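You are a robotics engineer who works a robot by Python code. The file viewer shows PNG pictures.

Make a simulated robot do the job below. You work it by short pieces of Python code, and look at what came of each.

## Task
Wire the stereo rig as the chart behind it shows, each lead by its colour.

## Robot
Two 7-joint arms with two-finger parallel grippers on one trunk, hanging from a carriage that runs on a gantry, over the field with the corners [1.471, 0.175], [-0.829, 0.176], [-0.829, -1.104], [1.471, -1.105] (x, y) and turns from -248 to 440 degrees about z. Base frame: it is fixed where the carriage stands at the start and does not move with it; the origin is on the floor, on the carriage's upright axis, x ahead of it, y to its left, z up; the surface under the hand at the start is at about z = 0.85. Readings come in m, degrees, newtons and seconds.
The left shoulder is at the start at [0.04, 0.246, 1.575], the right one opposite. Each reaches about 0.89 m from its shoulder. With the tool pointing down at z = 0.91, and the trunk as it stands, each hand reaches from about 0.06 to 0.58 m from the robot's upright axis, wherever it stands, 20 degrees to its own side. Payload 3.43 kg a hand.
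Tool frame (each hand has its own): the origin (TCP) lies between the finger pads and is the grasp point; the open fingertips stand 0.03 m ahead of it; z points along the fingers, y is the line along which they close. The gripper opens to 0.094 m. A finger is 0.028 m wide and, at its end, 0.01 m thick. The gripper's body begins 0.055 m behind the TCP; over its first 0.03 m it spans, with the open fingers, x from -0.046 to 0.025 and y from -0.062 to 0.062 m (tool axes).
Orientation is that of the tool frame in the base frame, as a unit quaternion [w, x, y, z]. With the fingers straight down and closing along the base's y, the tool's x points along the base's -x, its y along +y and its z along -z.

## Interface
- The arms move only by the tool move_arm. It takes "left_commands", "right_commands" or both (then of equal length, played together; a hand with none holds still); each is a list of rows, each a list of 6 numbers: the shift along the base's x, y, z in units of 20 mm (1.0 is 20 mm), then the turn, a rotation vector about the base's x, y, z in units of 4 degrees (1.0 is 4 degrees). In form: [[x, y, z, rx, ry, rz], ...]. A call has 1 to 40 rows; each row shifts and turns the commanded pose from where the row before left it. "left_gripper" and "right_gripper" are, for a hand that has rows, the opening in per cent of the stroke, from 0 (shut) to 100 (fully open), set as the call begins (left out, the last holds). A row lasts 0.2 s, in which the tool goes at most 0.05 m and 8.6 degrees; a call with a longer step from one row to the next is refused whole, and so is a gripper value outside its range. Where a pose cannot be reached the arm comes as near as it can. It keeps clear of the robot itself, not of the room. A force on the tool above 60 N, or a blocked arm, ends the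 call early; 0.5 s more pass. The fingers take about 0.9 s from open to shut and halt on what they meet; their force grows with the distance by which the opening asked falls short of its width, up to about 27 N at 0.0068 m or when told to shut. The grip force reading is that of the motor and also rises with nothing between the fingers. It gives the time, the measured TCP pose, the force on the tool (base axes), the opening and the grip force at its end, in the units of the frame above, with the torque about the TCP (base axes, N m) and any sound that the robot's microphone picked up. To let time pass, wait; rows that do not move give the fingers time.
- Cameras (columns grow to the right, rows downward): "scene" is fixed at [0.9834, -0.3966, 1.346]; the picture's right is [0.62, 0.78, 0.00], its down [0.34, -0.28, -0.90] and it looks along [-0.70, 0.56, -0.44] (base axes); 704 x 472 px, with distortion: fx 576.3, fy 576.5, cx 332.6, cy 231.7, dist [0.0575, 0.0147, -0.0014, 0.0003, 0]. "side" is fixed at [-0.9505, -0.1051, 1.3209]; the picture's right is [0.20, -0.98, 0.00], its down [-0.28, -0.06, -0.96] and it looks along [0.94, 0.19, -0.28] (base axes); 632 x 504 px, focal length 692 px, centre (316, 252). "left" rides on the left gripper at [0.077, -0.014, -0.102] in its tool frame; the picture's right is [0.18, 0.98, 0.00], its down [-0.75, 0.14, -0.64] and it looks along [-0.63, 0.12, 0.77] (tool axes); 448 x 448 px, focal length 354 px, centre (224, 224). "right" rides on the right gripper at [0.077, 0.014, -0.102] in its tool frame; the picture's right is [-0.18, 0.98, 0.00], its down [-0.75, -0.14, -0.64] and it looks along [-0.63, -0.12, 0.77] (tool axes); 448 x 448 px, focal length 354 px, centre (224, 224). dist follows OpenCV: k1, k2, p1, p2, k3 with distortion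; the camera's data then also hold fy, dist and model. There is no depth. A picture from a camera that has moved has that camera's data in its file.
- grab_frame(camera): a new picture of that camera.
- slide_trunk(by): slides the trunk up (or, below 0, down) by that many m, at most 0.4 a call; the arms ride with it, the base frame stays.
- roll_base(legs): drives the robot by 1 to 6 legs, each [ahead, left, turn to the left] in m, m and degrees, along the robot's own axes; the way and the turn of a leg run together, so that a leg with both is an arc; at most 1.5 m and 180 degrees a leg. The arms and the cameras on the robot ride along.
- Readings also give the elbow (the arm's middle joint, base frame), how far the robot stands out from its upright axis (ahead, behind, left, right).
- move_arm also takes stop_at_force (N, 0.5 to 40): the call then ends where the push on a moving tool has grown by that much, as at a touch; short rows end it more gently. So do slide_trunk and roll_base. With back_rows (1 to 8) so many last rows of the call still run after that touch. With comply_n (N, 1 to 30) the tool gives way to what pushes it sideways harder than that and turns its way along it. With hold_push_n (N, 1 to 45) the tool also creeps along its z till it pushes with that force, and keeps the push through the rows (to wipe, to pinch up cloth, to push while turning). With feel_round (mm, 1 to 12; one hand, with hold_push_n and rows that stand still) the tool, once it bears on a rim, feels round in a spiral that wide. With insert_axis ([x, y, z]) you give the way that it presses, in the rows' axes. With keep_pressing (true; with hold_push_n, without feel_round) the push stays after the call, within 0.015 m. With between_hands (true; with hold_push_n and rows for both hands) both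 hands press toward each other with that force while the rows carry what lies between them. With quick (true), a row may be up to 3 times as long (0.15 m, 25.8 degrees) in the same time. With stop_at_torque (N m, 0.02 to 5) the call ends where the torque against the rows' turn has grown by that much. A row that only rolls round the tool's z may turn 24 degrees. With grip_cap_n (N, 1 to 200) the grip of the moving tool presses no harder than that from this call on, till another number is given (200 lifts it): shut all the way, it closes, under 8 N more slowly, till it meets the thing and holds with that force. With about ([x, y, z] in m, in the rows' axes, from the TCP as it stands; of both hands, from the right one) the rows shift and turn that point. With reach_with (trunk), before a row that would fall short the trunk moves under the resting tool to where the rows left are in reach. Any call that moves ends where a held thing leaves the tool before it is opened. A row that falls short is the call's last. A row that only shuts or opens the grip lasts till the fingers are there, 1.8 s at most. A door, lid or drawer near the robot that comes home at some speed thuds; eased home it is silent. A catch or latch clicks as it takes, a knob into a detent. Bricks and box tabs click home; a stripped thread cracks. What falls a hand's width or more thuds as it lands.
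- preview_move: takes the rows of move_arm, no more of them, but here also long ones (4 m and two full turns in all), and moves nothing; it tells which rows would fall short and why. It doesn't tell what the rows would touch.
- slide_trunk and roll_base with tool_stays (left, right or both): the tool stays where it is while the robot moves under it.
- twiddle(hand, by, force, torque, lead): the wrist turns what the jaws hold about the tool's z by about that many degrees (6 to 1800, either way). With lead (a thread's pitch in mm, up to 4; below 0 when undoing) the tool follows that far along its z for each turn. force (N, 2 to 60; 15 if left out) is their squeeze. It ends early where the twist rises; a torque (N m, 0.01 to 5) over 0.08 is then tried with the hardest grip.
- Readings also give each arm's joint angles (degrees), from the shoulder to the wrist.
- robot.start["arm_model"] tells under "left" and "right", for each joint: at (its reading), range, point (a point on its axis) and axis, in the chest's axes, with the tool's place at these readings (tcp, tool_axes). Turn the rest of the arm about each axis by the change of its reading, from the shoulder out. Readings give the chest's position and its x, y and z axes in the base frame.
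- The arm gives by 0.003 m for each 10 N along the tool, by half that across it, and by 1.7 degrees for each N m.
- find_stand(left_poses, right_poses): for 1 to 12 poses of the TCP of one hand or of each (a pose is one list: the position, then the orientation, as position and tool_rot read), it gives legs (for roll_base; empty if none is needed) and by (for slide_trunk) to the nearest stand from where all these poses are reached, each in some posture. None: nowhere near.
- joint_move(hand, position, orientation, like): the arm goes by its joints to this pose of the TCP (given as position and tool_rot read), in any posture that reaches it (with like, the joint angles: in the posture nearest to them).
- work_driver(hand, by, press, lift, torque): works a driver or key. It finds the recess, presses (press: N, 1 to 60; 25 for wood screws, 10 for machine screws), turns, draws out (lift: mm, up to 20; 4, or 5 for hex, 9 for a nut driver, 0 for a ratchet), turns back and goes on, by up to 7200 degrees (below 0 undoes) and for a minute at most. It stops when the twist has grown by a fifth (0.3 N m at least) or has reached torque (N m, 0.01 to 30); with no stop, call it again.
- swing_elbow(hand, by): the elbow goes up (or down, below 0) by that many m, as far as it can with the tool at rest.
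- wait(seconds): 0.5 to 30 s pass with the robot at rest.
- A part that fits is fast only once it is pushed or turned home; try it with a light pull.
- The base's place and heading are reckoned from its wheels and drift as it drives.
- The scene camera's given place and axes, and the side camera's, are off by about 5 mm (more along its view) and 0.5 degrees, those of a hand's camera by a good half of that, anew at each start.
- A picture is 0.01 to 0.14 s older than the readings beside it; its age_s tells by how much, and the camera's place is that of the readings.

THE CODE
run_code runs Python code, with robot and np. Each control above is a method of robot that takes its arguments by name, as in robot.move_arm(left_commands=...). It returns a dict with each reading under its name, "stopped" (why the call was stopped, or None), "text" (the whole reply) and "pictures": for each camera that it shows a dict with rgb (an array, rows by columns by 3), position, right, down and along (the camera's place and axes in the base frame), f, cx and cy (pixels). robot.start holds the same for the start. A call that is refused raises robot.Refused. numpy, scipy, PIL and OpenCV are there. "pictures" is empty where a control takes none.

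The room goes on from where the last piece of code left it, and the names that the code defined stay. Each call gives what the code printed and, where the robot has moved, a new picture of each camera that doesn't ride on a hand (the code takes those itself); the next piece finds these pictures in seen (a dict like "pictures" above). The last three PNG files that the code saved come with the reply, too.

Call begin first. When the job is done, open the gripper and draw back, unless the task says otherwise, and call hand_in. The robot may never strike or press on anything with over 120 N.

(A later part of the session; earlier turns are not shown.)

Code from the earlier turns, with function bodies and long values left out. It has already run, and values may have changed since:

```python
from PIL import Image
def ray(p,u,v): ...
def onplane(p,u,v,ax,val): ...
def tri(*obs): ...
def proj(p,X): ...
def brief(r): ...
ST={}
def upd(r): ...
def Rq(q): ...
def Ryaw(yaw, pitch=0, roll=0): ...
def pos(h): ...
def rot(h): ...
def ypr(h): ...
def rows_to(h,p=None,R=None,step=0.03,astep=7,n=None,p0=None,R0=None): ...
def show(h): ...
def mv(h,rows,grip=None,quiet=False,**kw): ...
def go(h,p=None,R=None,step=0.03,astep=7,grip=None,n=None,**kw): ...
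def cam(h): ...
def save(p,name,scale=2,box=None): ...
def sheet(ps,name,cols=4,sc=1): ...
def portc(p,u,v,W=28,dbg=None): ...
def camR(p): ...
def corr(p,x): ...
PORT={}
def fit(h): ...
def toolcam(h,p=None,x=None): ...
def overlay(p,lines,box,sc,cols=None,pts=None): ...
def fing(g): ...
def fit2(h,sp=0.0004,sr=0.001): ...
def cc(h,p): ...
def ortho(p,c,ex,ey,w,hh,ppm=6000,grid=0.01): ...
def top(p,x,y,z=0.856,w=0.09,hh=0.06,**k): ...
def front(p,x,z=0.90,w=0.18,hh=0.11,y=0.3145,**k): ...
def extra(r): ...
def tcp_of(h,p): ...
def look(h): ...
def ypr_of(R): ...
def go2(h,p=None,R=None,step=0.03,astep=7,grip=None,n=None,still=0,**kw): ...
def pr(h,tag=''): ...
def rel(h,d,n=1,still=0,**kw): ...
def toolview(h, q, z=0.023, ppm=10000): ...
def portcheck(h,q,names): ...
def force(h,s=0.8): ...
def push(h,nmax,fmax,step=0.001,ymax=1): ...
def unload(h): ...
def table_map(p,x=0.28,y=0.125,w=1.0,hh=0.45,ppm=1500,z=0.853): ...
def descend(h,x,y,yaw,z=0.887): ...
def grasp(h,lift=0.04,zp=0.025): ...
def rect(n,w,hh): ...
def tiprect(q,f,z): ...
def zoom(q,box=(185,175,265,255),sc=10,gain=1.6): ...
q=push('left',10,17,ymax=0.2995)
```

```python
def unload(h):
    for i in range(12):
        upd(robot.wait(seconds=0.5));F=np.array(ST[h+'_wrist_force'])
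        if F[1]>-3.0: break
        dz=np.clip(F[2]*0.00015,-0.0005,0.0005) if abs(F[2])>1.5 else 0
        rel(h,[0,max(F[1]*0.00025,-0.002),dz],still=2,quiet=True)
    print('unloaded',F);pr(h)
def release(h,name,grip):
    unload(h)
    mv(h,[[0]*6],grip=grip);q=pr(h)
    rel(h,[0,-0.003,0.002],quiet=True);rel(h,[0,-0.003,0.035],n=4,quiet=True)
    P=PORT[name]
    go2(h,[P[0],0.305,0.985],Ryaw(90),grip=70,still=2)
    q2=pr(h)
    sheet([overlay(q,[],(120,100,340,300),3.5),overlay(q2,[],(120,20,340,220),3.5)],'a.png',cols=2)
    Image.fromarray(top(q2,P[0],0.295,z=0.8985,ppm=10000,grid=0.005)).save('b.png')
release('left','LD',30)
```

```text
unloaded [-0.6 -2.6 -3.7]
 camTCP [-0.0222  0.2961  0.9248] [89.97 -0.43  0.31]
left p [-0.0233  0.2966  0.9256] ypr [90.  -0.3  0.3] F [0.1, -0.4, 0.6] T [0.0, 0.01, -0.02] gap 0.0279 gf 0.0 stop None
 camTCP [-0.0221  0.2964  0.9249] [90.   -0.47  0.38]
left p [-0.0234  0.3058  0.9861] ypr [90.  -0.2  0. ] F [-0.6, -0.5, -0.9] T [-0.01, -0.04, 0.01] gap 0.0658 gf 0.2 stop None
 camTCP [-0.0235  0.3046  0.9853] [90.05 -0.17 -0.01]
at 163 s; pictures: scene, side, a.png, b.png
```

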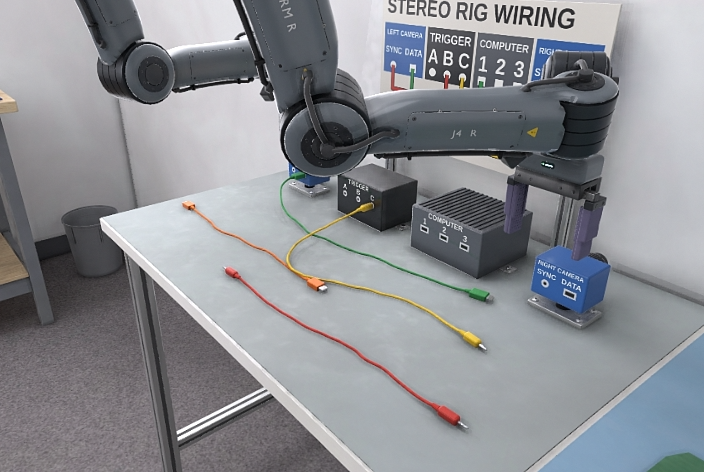

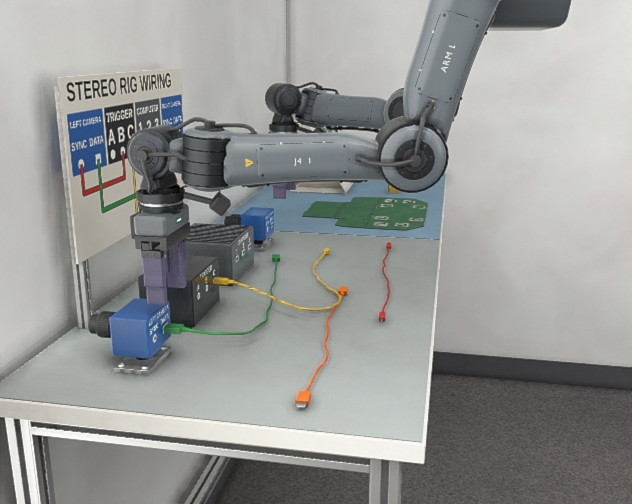

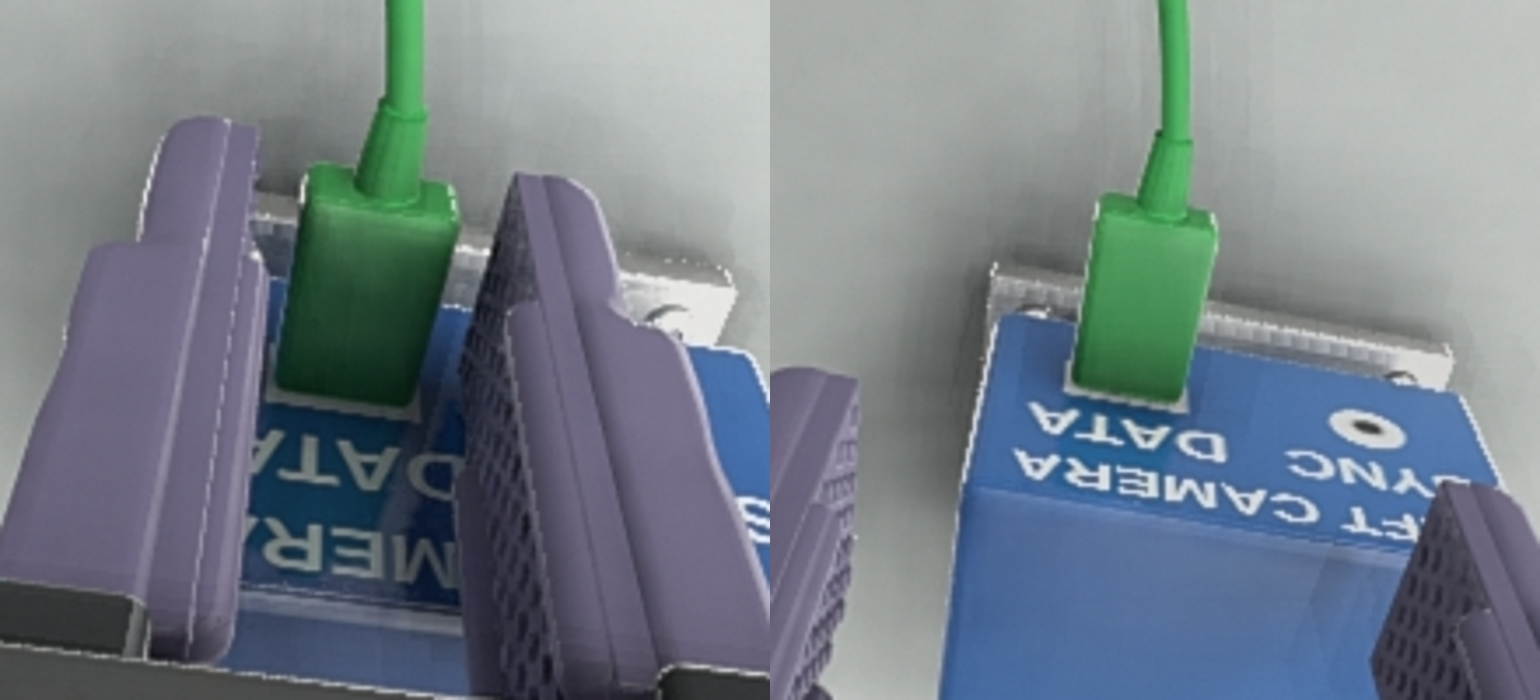

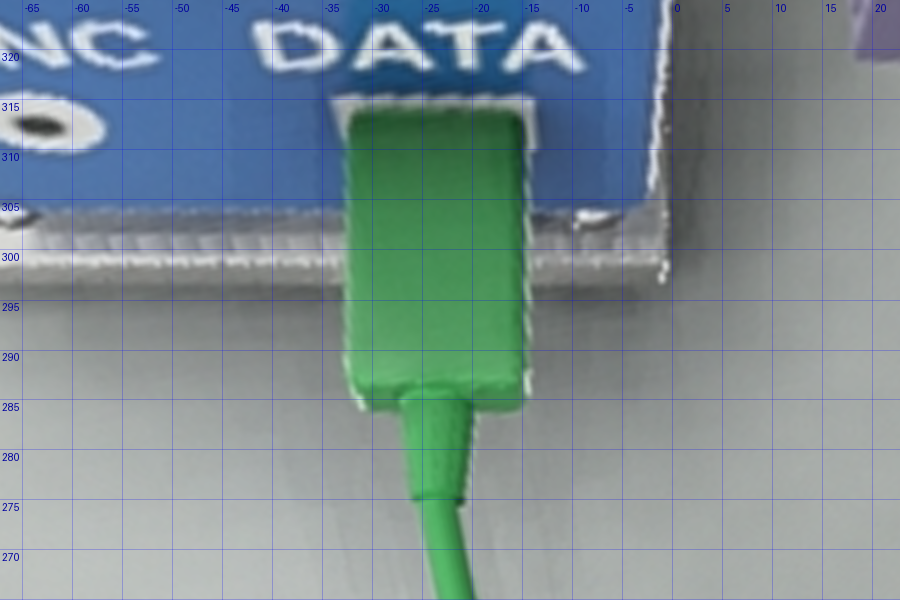

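```python
go2('left',[-0.03,0.2,1.03],Ryaw(90))
print(ST['right_joint angles'],ST['right_elbow'],ST['left_joint angles'])
print(robot.preview_move(right_commands=rows_to('right',[0.512,0.27,0.98],Ryaw(17)))['text'])
```

```text
left p [-0.0283  0.2098  1.0297] ypr [90.   0.1 -0.1] F [0.0, 1.8, -2.4] T [-0.04, 0.03, 0.0] gap 0.0658 gf 0.1 stop None
  >> left hand out of reach, approached as far as the arm can: row 4 (row 4: the arm would meet the robot's body; short by 0.007 m and 0.0 degrees)
[15.3, -8.6, 35.0, 87.7, -69.4, -106.8, 35.6] [0.4969, -0.0263, 1.1857] [-4.7, -6.0, 17.7, 109.6, -17.9, -103.8, -0.2]
every row is in reach
at 164 s; pictures: scene, side
```

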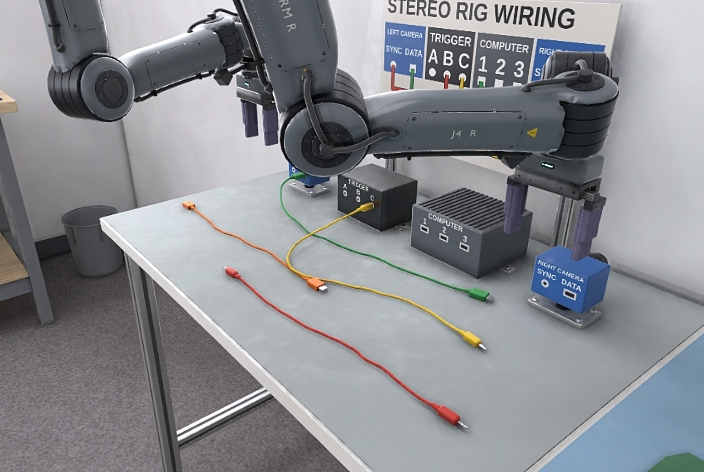

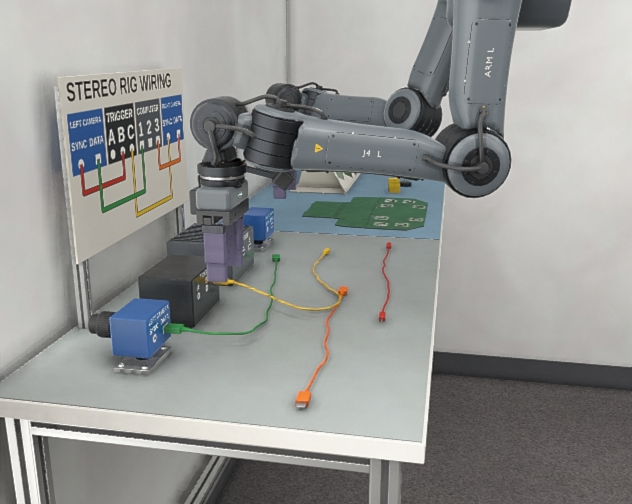

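```python
go2('left',[-0.05,0.22,1.0],Ryaw(90),still=1)
go2('right',[0.56,0.265,0.99],Ryaw(60),grip=36)
go2('right',[0.51,0.265,0.98],Ryaw(17))
go2('right',[0.51,0.268,0.93],Ryaw(17),step=0.012,still=2)
print(ST['right_joint angles'],ST['right_elbow'])
def hover_view(h,x,y,z=0.855):
    q=pr(h);save(q,'a.png');Image.fromarray(top(q,x,y,z=z,w=0.1,hh=0.08,ppm=9000,grid=0.005)).save('b.png');return q
q=hover_view('right',0.515,0.27)
```

```text
left p [-0.0545  0.2228  1.0025] ypr [89.5 -0.2 -0.1] F [0.3, -0.3, -0.3] T [0.0, 0.01, 0.01] gap 0.0658 gf 0.0 stop None
right p [0.559  0.2645 0.9926] ypr [59.8 -0.  -0.3] F [0.0, -0.5, -0.6] T [0.0, -0.02, -0.02] gap 0.034 gf 0.1 stop None
right p [0.511  0.2658 0.9796] ypr [16.9  0.4  0.1] F [-0.7, -0.3, 0.5] T [-0.03, 0.06, 0.02] gap 0.034 gf 0.1 stop None
right p [0.5076 0.269  0.9324] ypr [16.9 -0.1 -0.1] F [0.2, -0.1, -0.7] T [-0.02, 0.01, -0.02] gap 0.034 gf 0.1 stop None
[4.4, 1.0, 0.7, 83.1, -25.7, -87.4, 97.5] [0.5373, -0.0816, 1.168]
 camTCP [0.5079 0.2689 0.932 ] [16.9  -0.17  0.01]
at 170 s; pictures: scene, side, a.png, b.png
```

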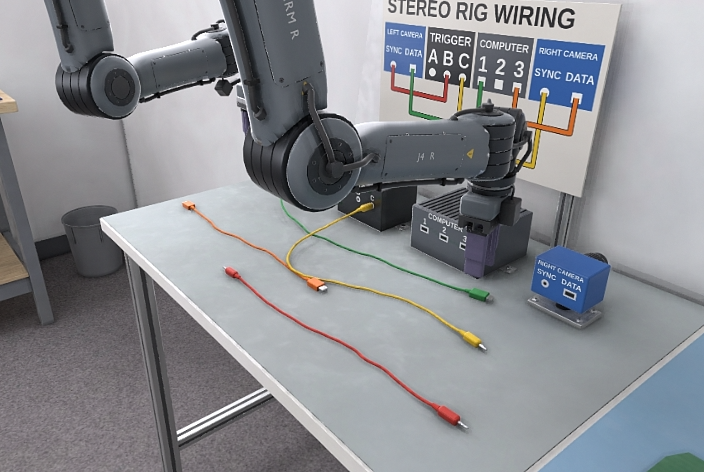

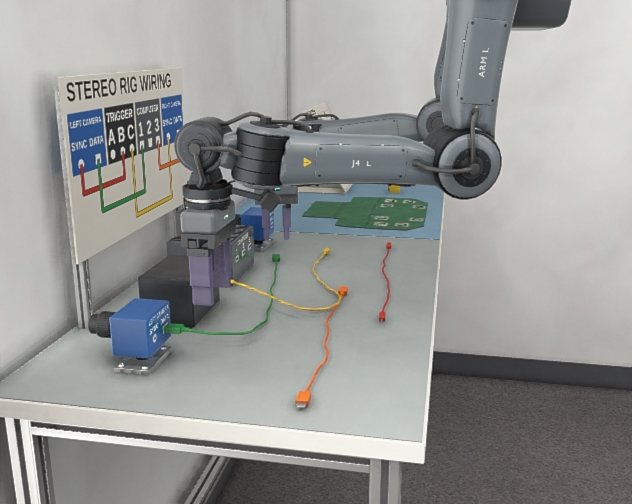

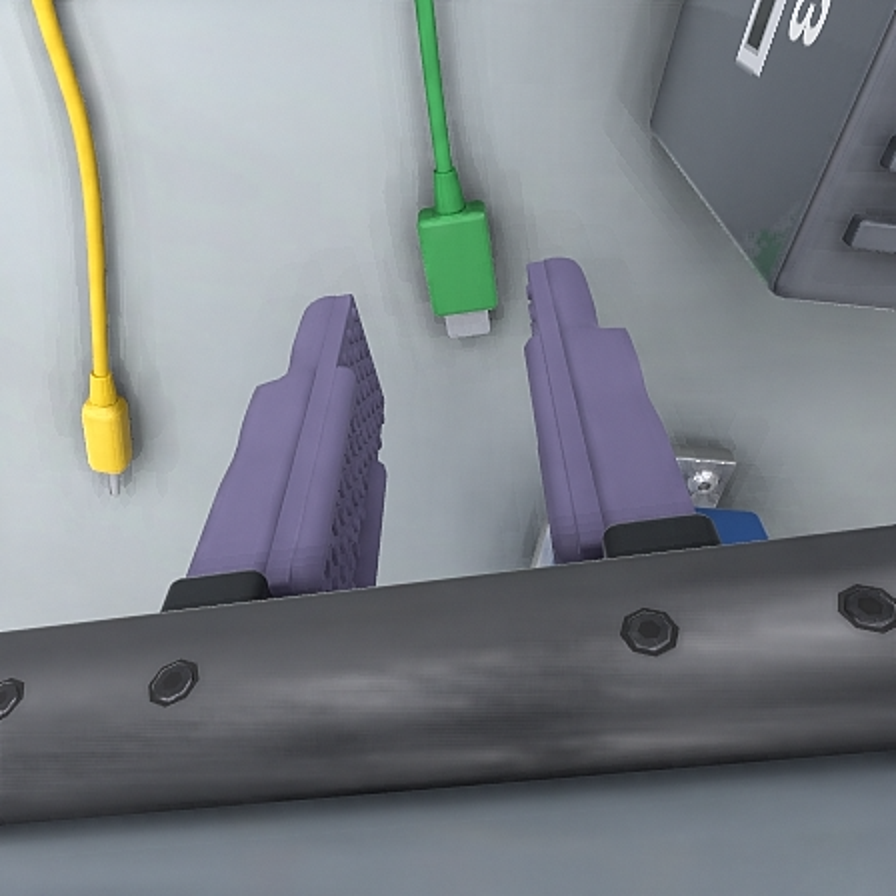

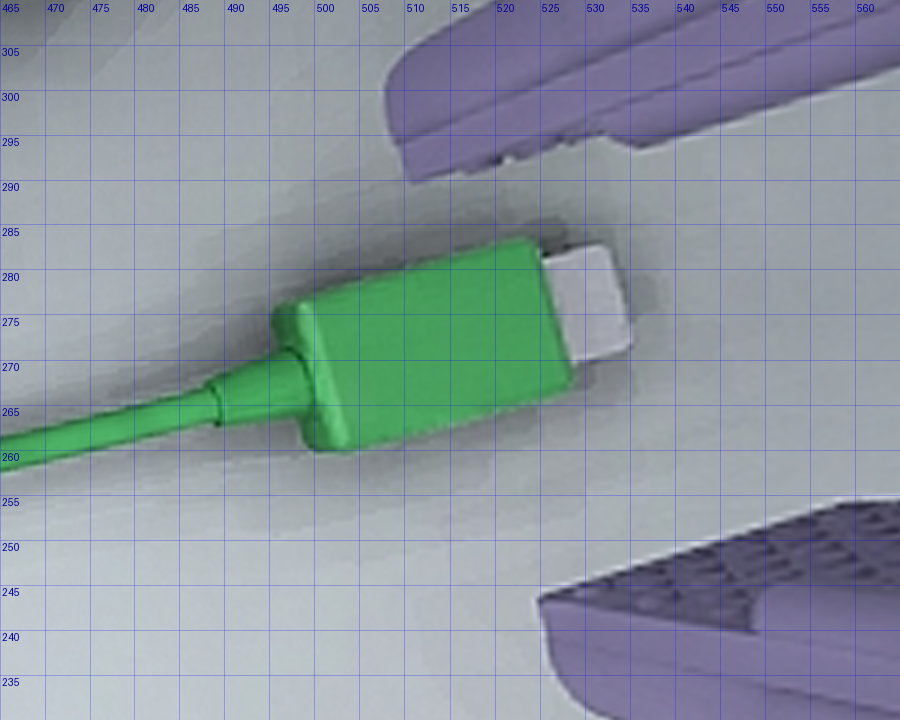

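```python
go2('right',[0.5072,0.2699,0.905],Ryaw(15.4),step=0.01,still=1,grip=34)
if descend('right',0.5072,0.2699,15.4): grasp('right')
```

```text
right p [0.5089 0.2698 0.9035] ypr [15.7 -0.1 -0.2] F [0.4, -0.3, 0.1] T [0.03, -0.02, -0.01] gap 0.0318 gf 0.1 stop None
right p [0.5066 0.2689 0.8867] ypr [15.4 -0.  -0.3] F [0.5, -0.3, 0.2] T [0.01, 0.02, -0.01] gap 0.0318 gf 0.0 stop None
 camTCP [0.5061 0.2685 0.8859] [15.33 -0.05 -0.22]
  >> stopped in row 15 (right hand): the force on the tool changed by as much as was asked; the commanded pose now lies on the row's line, as far along as the tool got
touch camTCP [0.507  0.2687 0.8802] [15.27 -0.03 -0.08]
right p [0.5071 0.2688 0.8786] ypr [15.4 -0.  -0.3] F [-0.7, 0.4, 0.2] T [0.0, 0.0, 0.02] gap 0.0318 gf 0.1 stop stopped in row 15 (right hand): the force on the tool changed by as much as was asked; the commanded pose now lies on the row's line, as far along as the tool got
right p [0.5074 0.2694 0.8808] ypr [15.4 -0.  -0.2] F [-0.3, 0.5, 0.6] T [-0.02, 0.0, -0.04] gap 0.0169 gf 26.6 stop None
grasp camTCP [0.5074 0.2699 0.8799] [15.29 -0.08 -0.12]
right p [0.5084 0.2682 0.9213] ypr [15.4 -0.  -0.3] F [0.4, -1.0, -0.7] T [-0.03, 0.0, 0.0] gap 0.0169 gf 26.6 stop None
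lifted camTCP [0.5077 0.2672 0.9216] [15.18 -0.06 -0.15]
{'z': [np.float64(0.8799373961587976), np.float64(0.8799206942717879), np.float64(0.8808), np.float64(0.8815611231410243)]}
at 179 s; pictures: scene, side, a.png
```

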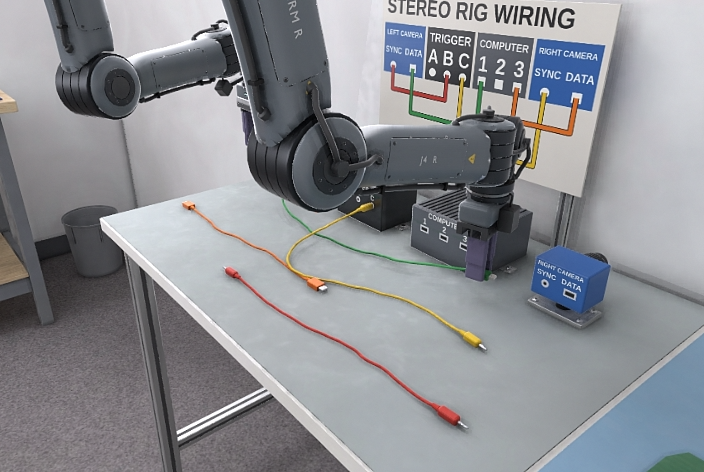

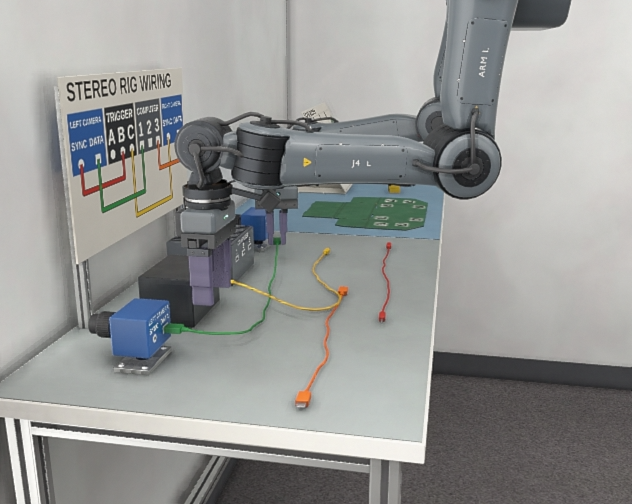

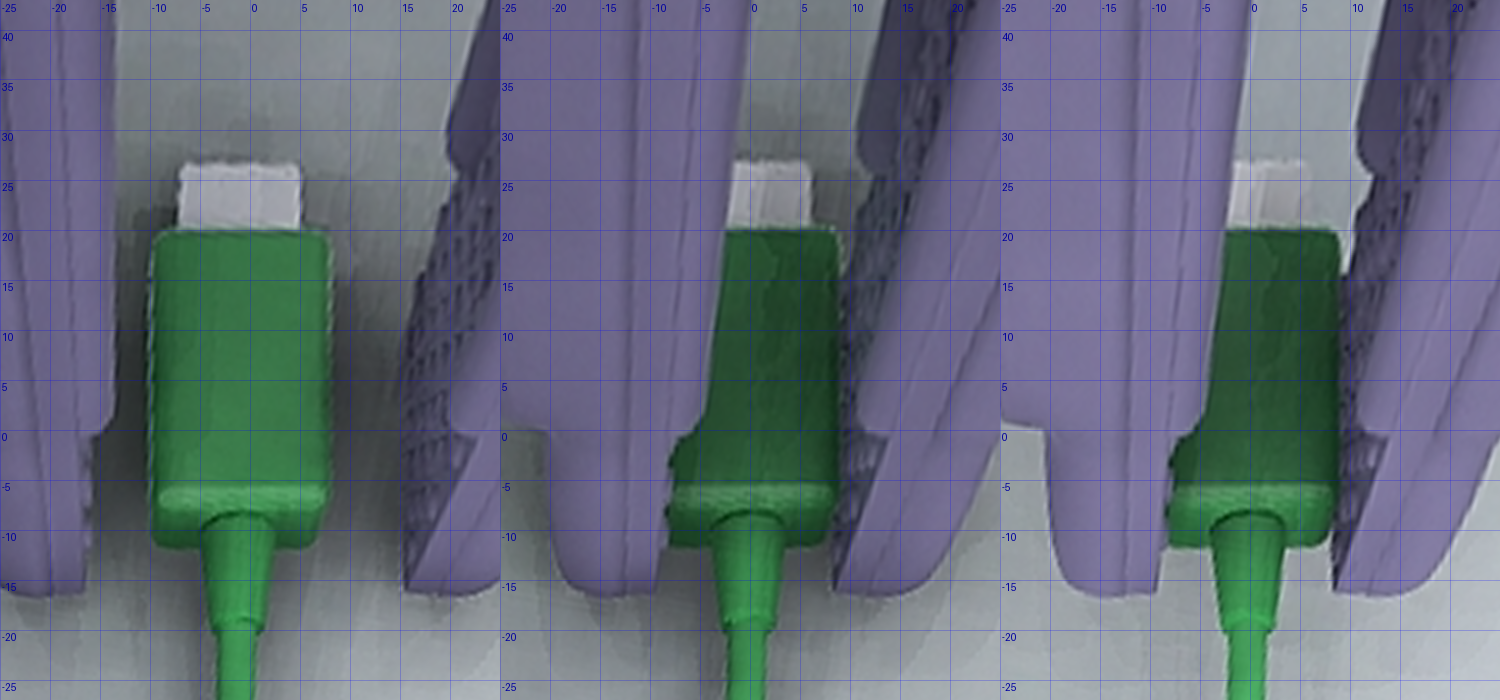

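```python
go2('right',[0.47,0.235,0.925],Ryaw(45),step=0.012,astep=5)
go2('right',[0.3502,0.25,0.925],Ryaw(90),step=0.012,astep=5)
go2('right',[0.3502,0.278,0.9248],Ryaw(90),step=0.008,still=2);qa=pr('right')
go2('right',[0.3502,0.2845,0.9248],Ryaw(90),step=0.004,still=2);q=pr('right')
box=(170,180,270,280)
sheet([overlay(k,[rect('1',0.0195,0.012),tiprect(k,0.0255,0.0255)],box,8,cols=[(255,0,0),(255,255,0)]) for k in(qa,q)],'a.png',cols=2)
```

```text
right p [0.4706 0.2366 0.9245] ypr [44.9 -0.2  0.1] F [0.1, -0.1, 0.3] T [-0.01, 0.04, -0.02] gap 0.0169 gf 26.6 stop None
right p [0.3484 0.2482 0.9243] ypr [89.7  0.4  0.4] F [-0.6, -0.6, -1.1] T [-0.01, -0.01, 0.0] gap 0.0169 gf 27.0 stop None
right p [0.3518 0.278  0.9234] ypr [90.3 -0.3 -0.5] F [-0.6, -0.2, 0.3] T [-0.03, 0.02, -0.01] gap 0.0169 gf 26.5 stop None
 camTCP [0.35   0.277  0.9243] [90.24 -0.28 -0.36]
right p [0.3519 0.2851 0.925 ] ypr [90.2  0.1  0.1] F [0.5, -0.7, 2.2] T [0.02, -0.05, -0.03] gap 0.0169 gf 26.9 stop None
 camTCP [0.3502 0.2861 0.9246] [90.23  0.16  0.09]
at 186 s; pictures: scene, side, a.png
```

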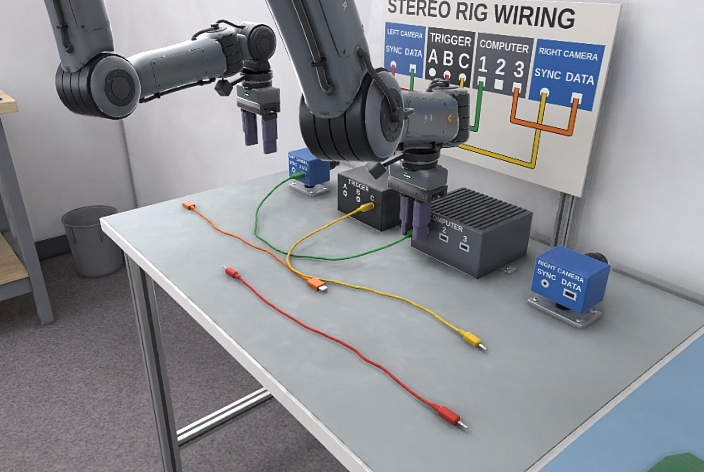

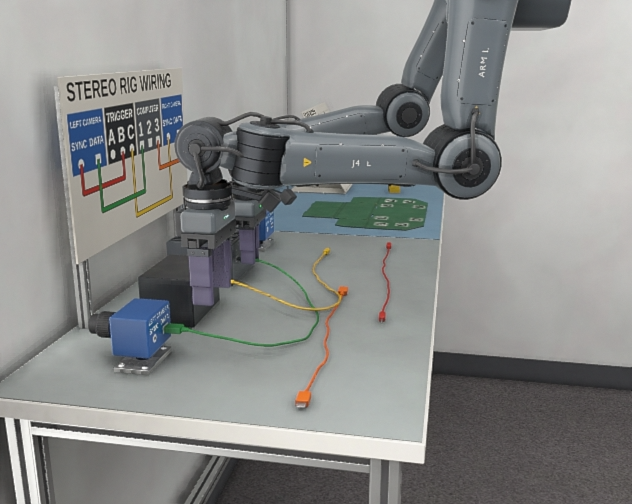

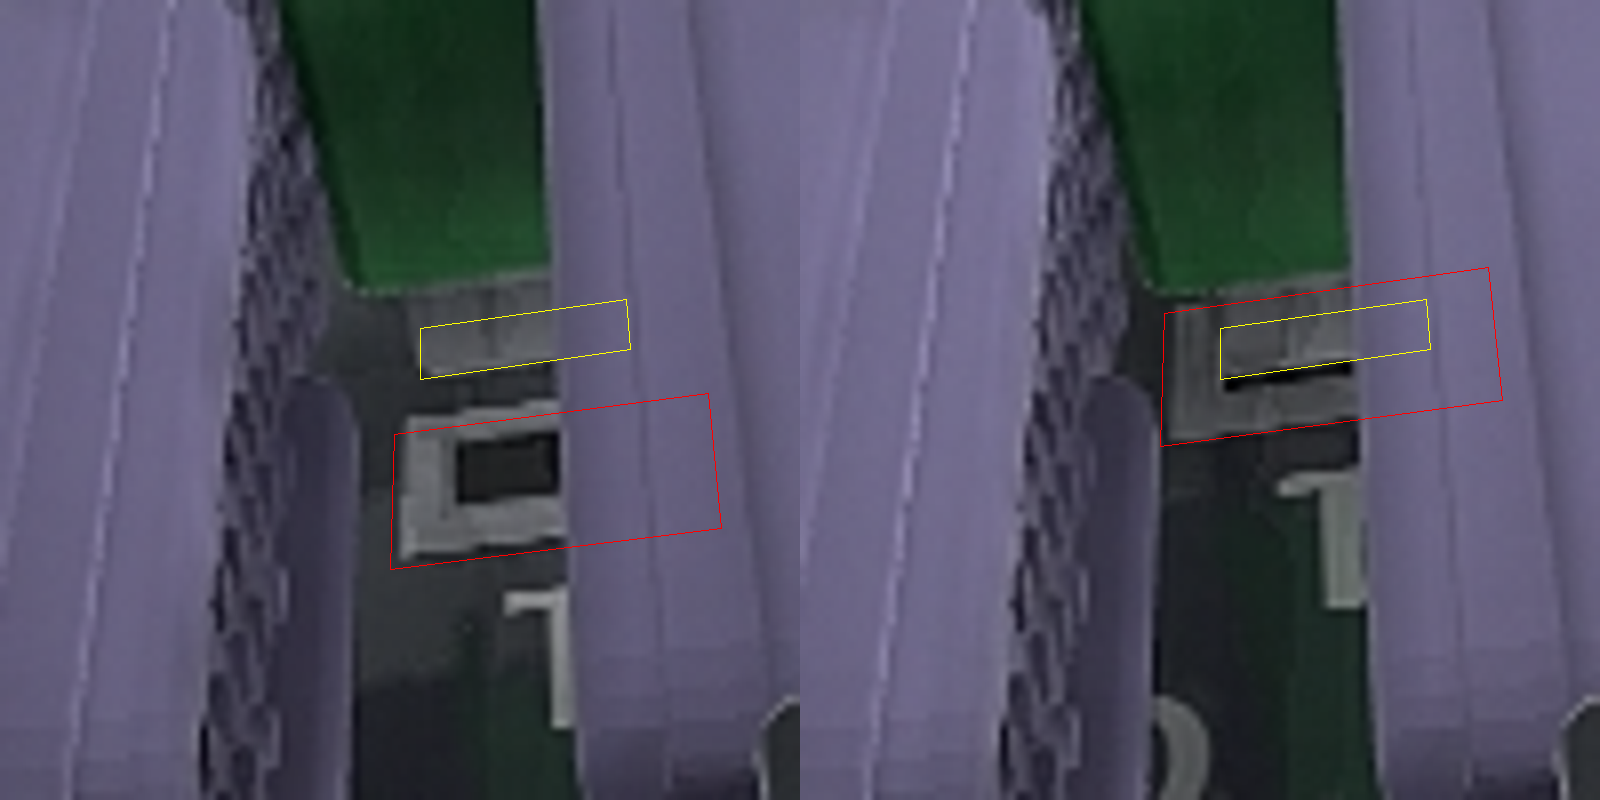

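```python
rel('right',[-0.0003,0.009,0],n=18,stop_at_force=3);q=pr('right')
BR=(185,175,265,255)
Image.fromarray(zoom(q,BR)).save('a.png')
```

```text
right p [0.3505 0.2874 0.926 ] ypr [90.2  0.1  0.1] F [0.0, -0.1, 0.5] T [0.04, 0.01, -0.01] gap 0.0169 gf 27.0 stop stopped in row 6 (right hand): the force on the tool changed by as much as was asked; the commanded pose now lies on the row's line, as far along as the tool got
  >> stopped in row 6 (right hand): the force on the tool changed by as much as was asked; the commanded pose now lies on the row's line, as far along as the tool got
 camTCP [0.3505 0.287  0.9249] [90.18  0.16  0.05]
at 188 s; pictures: scene, side, a.png
```

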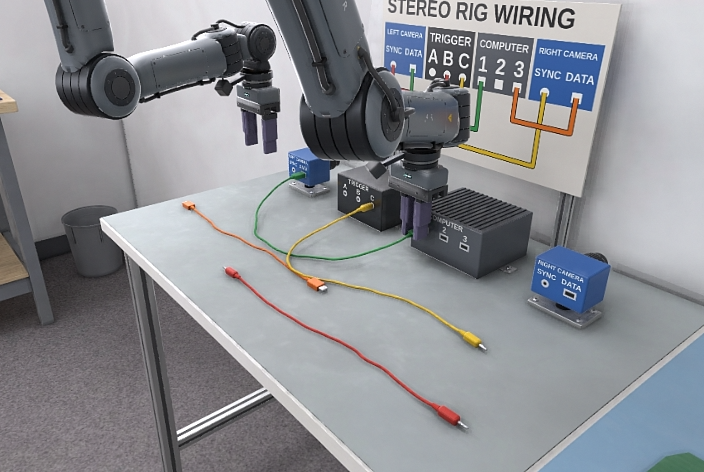

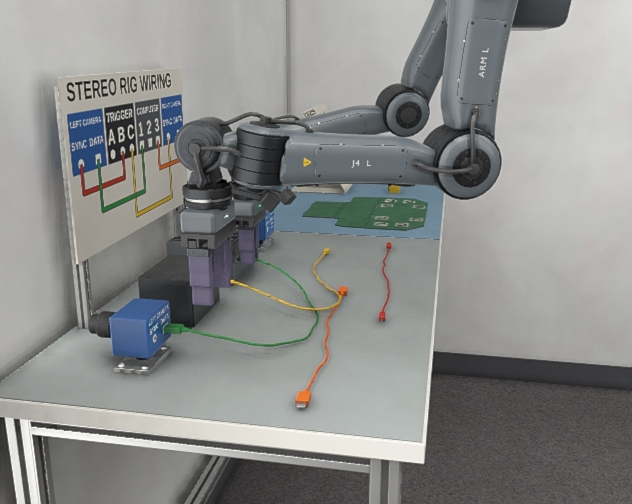

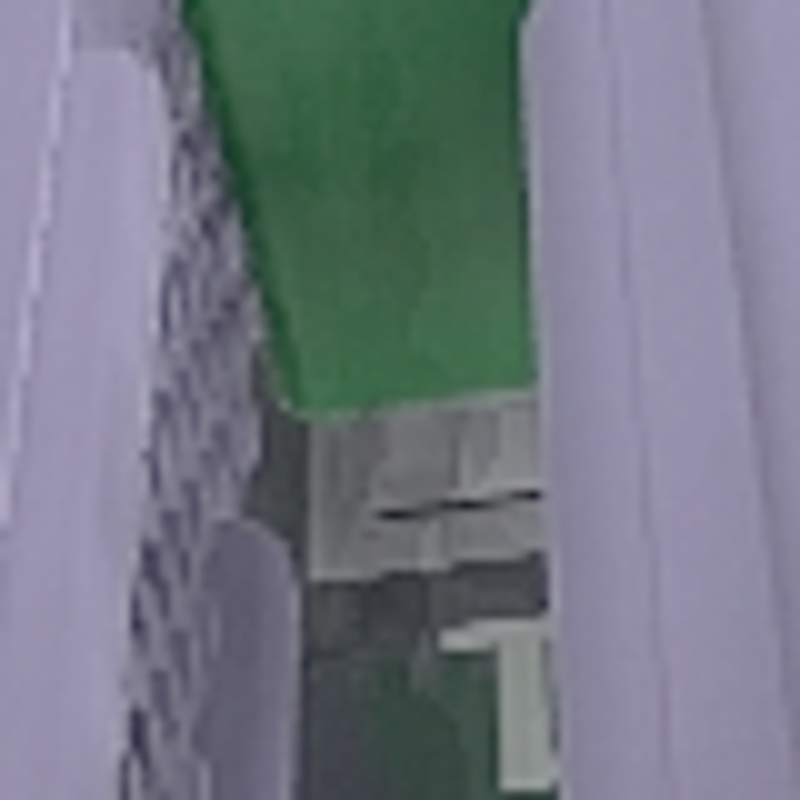

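```python
def push(h,nmax,fmax,step=0.001,ymax=1,after=4):
    k=None
    for i in range(nmax):
        F=np.array(ST[h+'_wrist_force'])
        dx=np.clip(F[0]*0.0001,-0.0003,0.0003) if abs(F[0])>1.5 else 0
        dz=np.clip(F[2]*0.00012,-0.0003,0.0003) if abs(F[2])>1.5 else 0
        r=rel(h,[dx,step,dz],still=3,quiet=True);q=look(h)
        print(i,'cam',q['P'],'read y',pos(h)[1],'ypr',ypr_of(q['Rt']).round(1),'F',ST[h+'_wrist_force'],'T',ST[h+'_wrist_torque'])
        if 'snap' in r['text'] and k is None: k=i
        if -ST[h+'_wrist_force'][1]>fmax or q['P'][1]>ymax or (k is not None and i>=k+after): break
    return q
rel('right',[-0.0003,0,0.0003],still=1,quiet=True)
q=push('right',18,16,ymax=0.299)
Image.fromarray(zoom(q,BR)).save('a.png')
```

```text
0 cam [0.3513 0.287  0.9253] read y 0.2875 ypr [90.2 -0.1 -0.1] F [-0.3, -3.6, 1.1] T [-0.03, -0.03, 0.01]
1 cam [0.3509 0.288  0.9252] read y 0.2882 ypr [90.3 -0.1  0.1] F [0.6, -6.6, 2.5] T [-0.05, -0.02, -0.04]
2 cam [0.3507 0.2876 0.9253] read y 0.2883 ypr [90.2 -0.2 -0.1] F [0.2, -5.2, 1.3] T [-0.11, -0.02, 0.0]
3 cam [0.3502 0.2886 0.9259] read y 0.289 ypr [90.3 -0.1  0. ] F [-0.1, -6.7, 2.5] T [-0.08, 0.02, 0.04]
4 cam [0.3502 0.289  0.9259] read y 0.2894 ypr [90.4 -0.2 -0. ] F [-0.5, -7.2, 4.3] T [-0.1, 0.0, 0.03]
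5 cam [0.3501 0.2888 0.9258] read y 0.2895 ypr [90.4 -0.4 -0.1] F [0.5, -6.4, 2.7] T [-0.16, 0.0, 0.0]
6 cam [0.3518 0.2891 0.9246] read y 0.2902 ypr [90.3 -0.5  0. ] F [0.2, -8.1, 2.1] T [-0.16, -0.01, 0.01]
7 cam [0.3518 0.2893 0.9247] read y 0.2904 ypr [90.3 -0.5 -0. ] F [0.2, -9.9, 2.9] T [-0.18, -0.01, -0.04]
8 cam [0.3499 0.2903 0.9247] read y 0.2895 ypr [90.4 -0.5 -0.1] F [0.6, -11.5, 3.9] T [-0.19, 0.03, -0.03]
9 cam [0.3504 0.2902 0.9248] read y 0.2896 ypr [90.1 -0.7 -0.2] F [-0.4, -11.2, 1.5] T [-0.25, 0.01, -0.02]
10 cam [0.3498 0.2933 0.9256] read y 0.292 ypr [90.  -0.6  0. ] F [-0.1, -8.5, 0.7] T [-0.21, 0.03, 0.01]
  >> heard: snap
11 cam [0.3506 0.2934 0.9244] read y 0.2943 ypr [90.  -0.6 -0. ] F [-0.1, -8.3, -0.1] T [-0.18, 0.02, 0.02]
12 cam [0.3507 0.2936 0.9244] read y 0.2944 ypr [90.1 -0.6 -0. ] F [-0.5, -8.7, 1.4] T [-0.2, 0.02, 0.0]
13 cam [0.3495 0.2941 0.9246] read y 0.2936 ypr [90.2 -0.7 -0.1] F [-0.1, -11.9, 2.3] T [-0.29, -0.01, -0.01]
14 cam [0.3494 0.2941 0.9245] read y 0.2936 ypr [90.2 -0.7 -0.1] F [0.7, -13.4, 5.6] T [-0.29, 0.02, -0.02]
15 cam [0.3513 0.295  0.926 ] read y 0.2937 ypr [90.1 -0.9 -0.2] F [0.2, -16.2, 3.7] T [-0.33, -0.01, 0.0]
at 202 s; pictures: scene, side, a.png
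```

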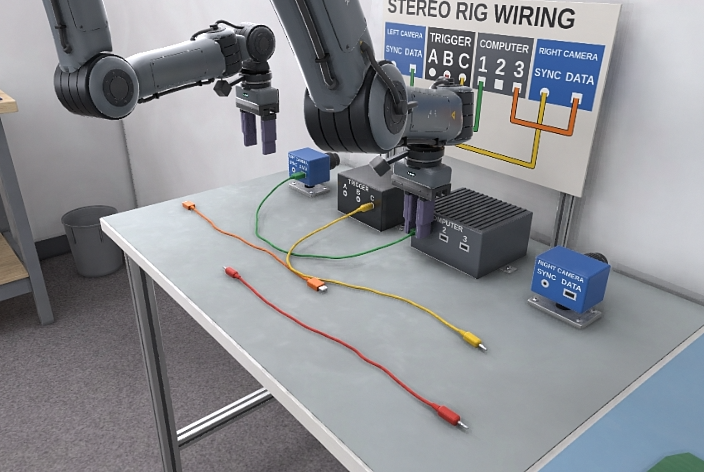

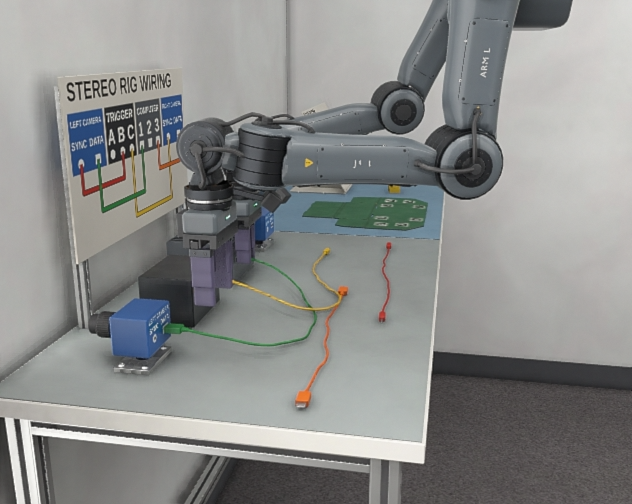

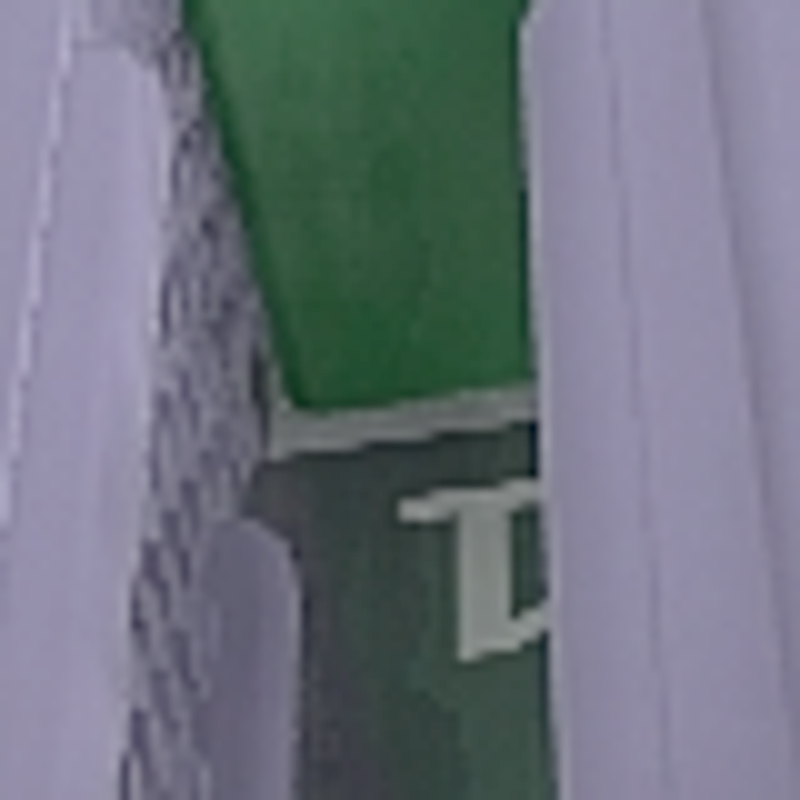

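```python
release('right','1',30)
```

```text
unloaded [-1.5 -2.7 -4.8]
 camTCP [0.3504 0.2947 0.9255] [90.1  -0.36  0.09]
right p [0.3501 0.2935 0.9258] ypr [90.  -0.4  0.1] F [0.2, 0.4, 1.4] T [0.0, 0.03, 0.0] gap 0.0278 gf 0.0 stop None
 camTCP [0.3504 0.2949 0.9255] [90.11 -0.43  0.11]
right p [0.35   0.3057 0.9885] ypr [90.  -0.4  0.1] F [-0.2, -0.8, -0.2] T [-0.01, -0.01, 0.0] gap 0.0656 gf 0.0 stop None
 camTCP [0.3495 0.3063 0.9878] [90.   -0.44  0.05]
at 212 s; pictures: scene, side, a.png, b.png
```

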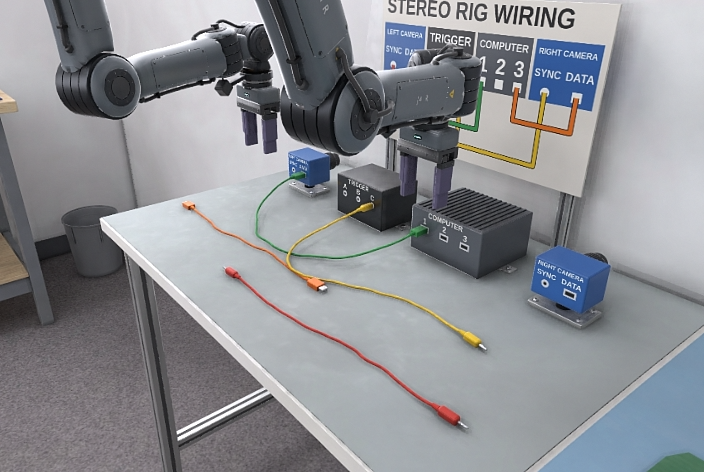

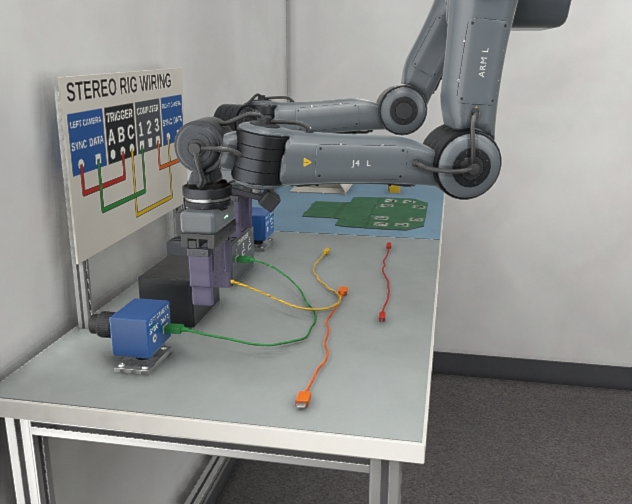

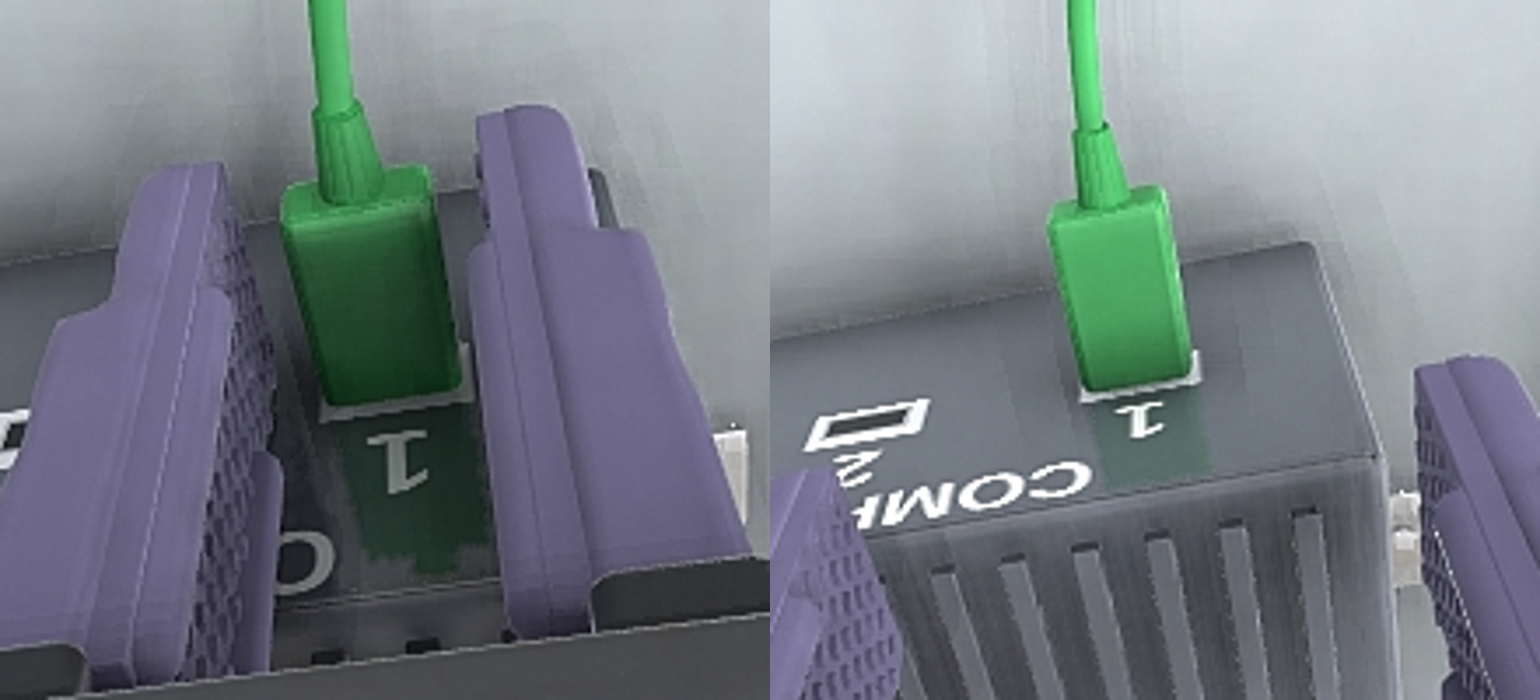

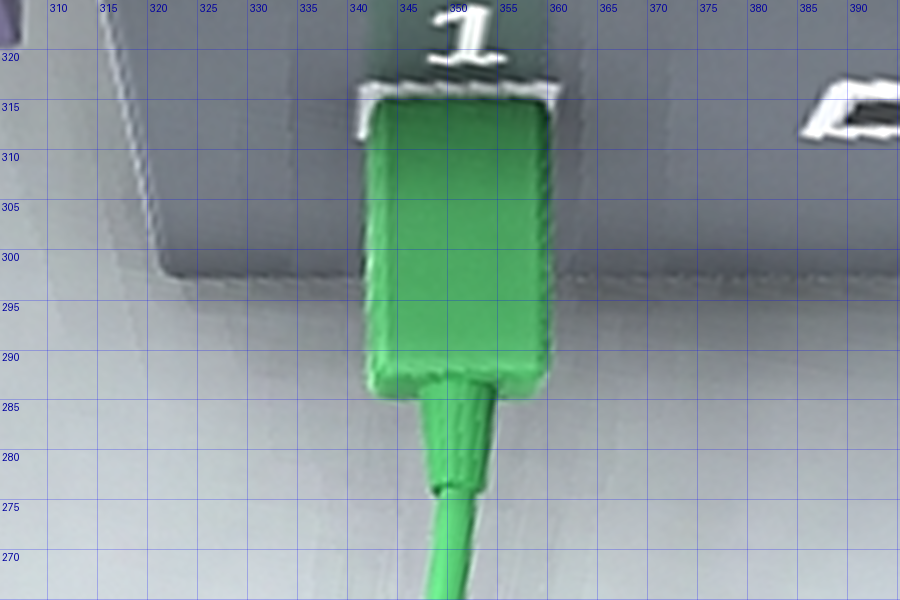

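```python
go2('right',[0.50,0.22,0.975],Ryaw(40),grip=32)
go2('right',[0.582,0.17,0.96],Ryaw(-3))
go2('right',[0.582,0.17,0.92],Ryaw(-3),step=0.012,still=2)
q=hover_view('right',0.587,0.17,z=0.856)
```

```text
right p [0.5008 0.2206 0.9733] ypr [39.9  0.2  0.2] F [0.3, -0.9, -0.2] T [-0.04, 0.0, 0.0] gap 0.03 gf 0.1 stop None
right p [0.5815 0.169  0.961 ] ypr [-3.1  0.1 -0.1] F [-0.5, -0.6, -0.1] T [0.01, -0.04, 0.02] gap 0.03 gf 0.1 stop None
right p [0.5801 0.1697 0.9211] ypr [-3.   0.  -0.1] F [0.2, 0.4, 0.3] T [-0.07, 0.0, 0.04] gap 0.03 gf 0.1 stop None
 camTCP [0.5802 0.1691 0.9227] [-2.88  0.07 -0.1 ]
at 217 s; pictures: scene, side, a.png, b.png
```

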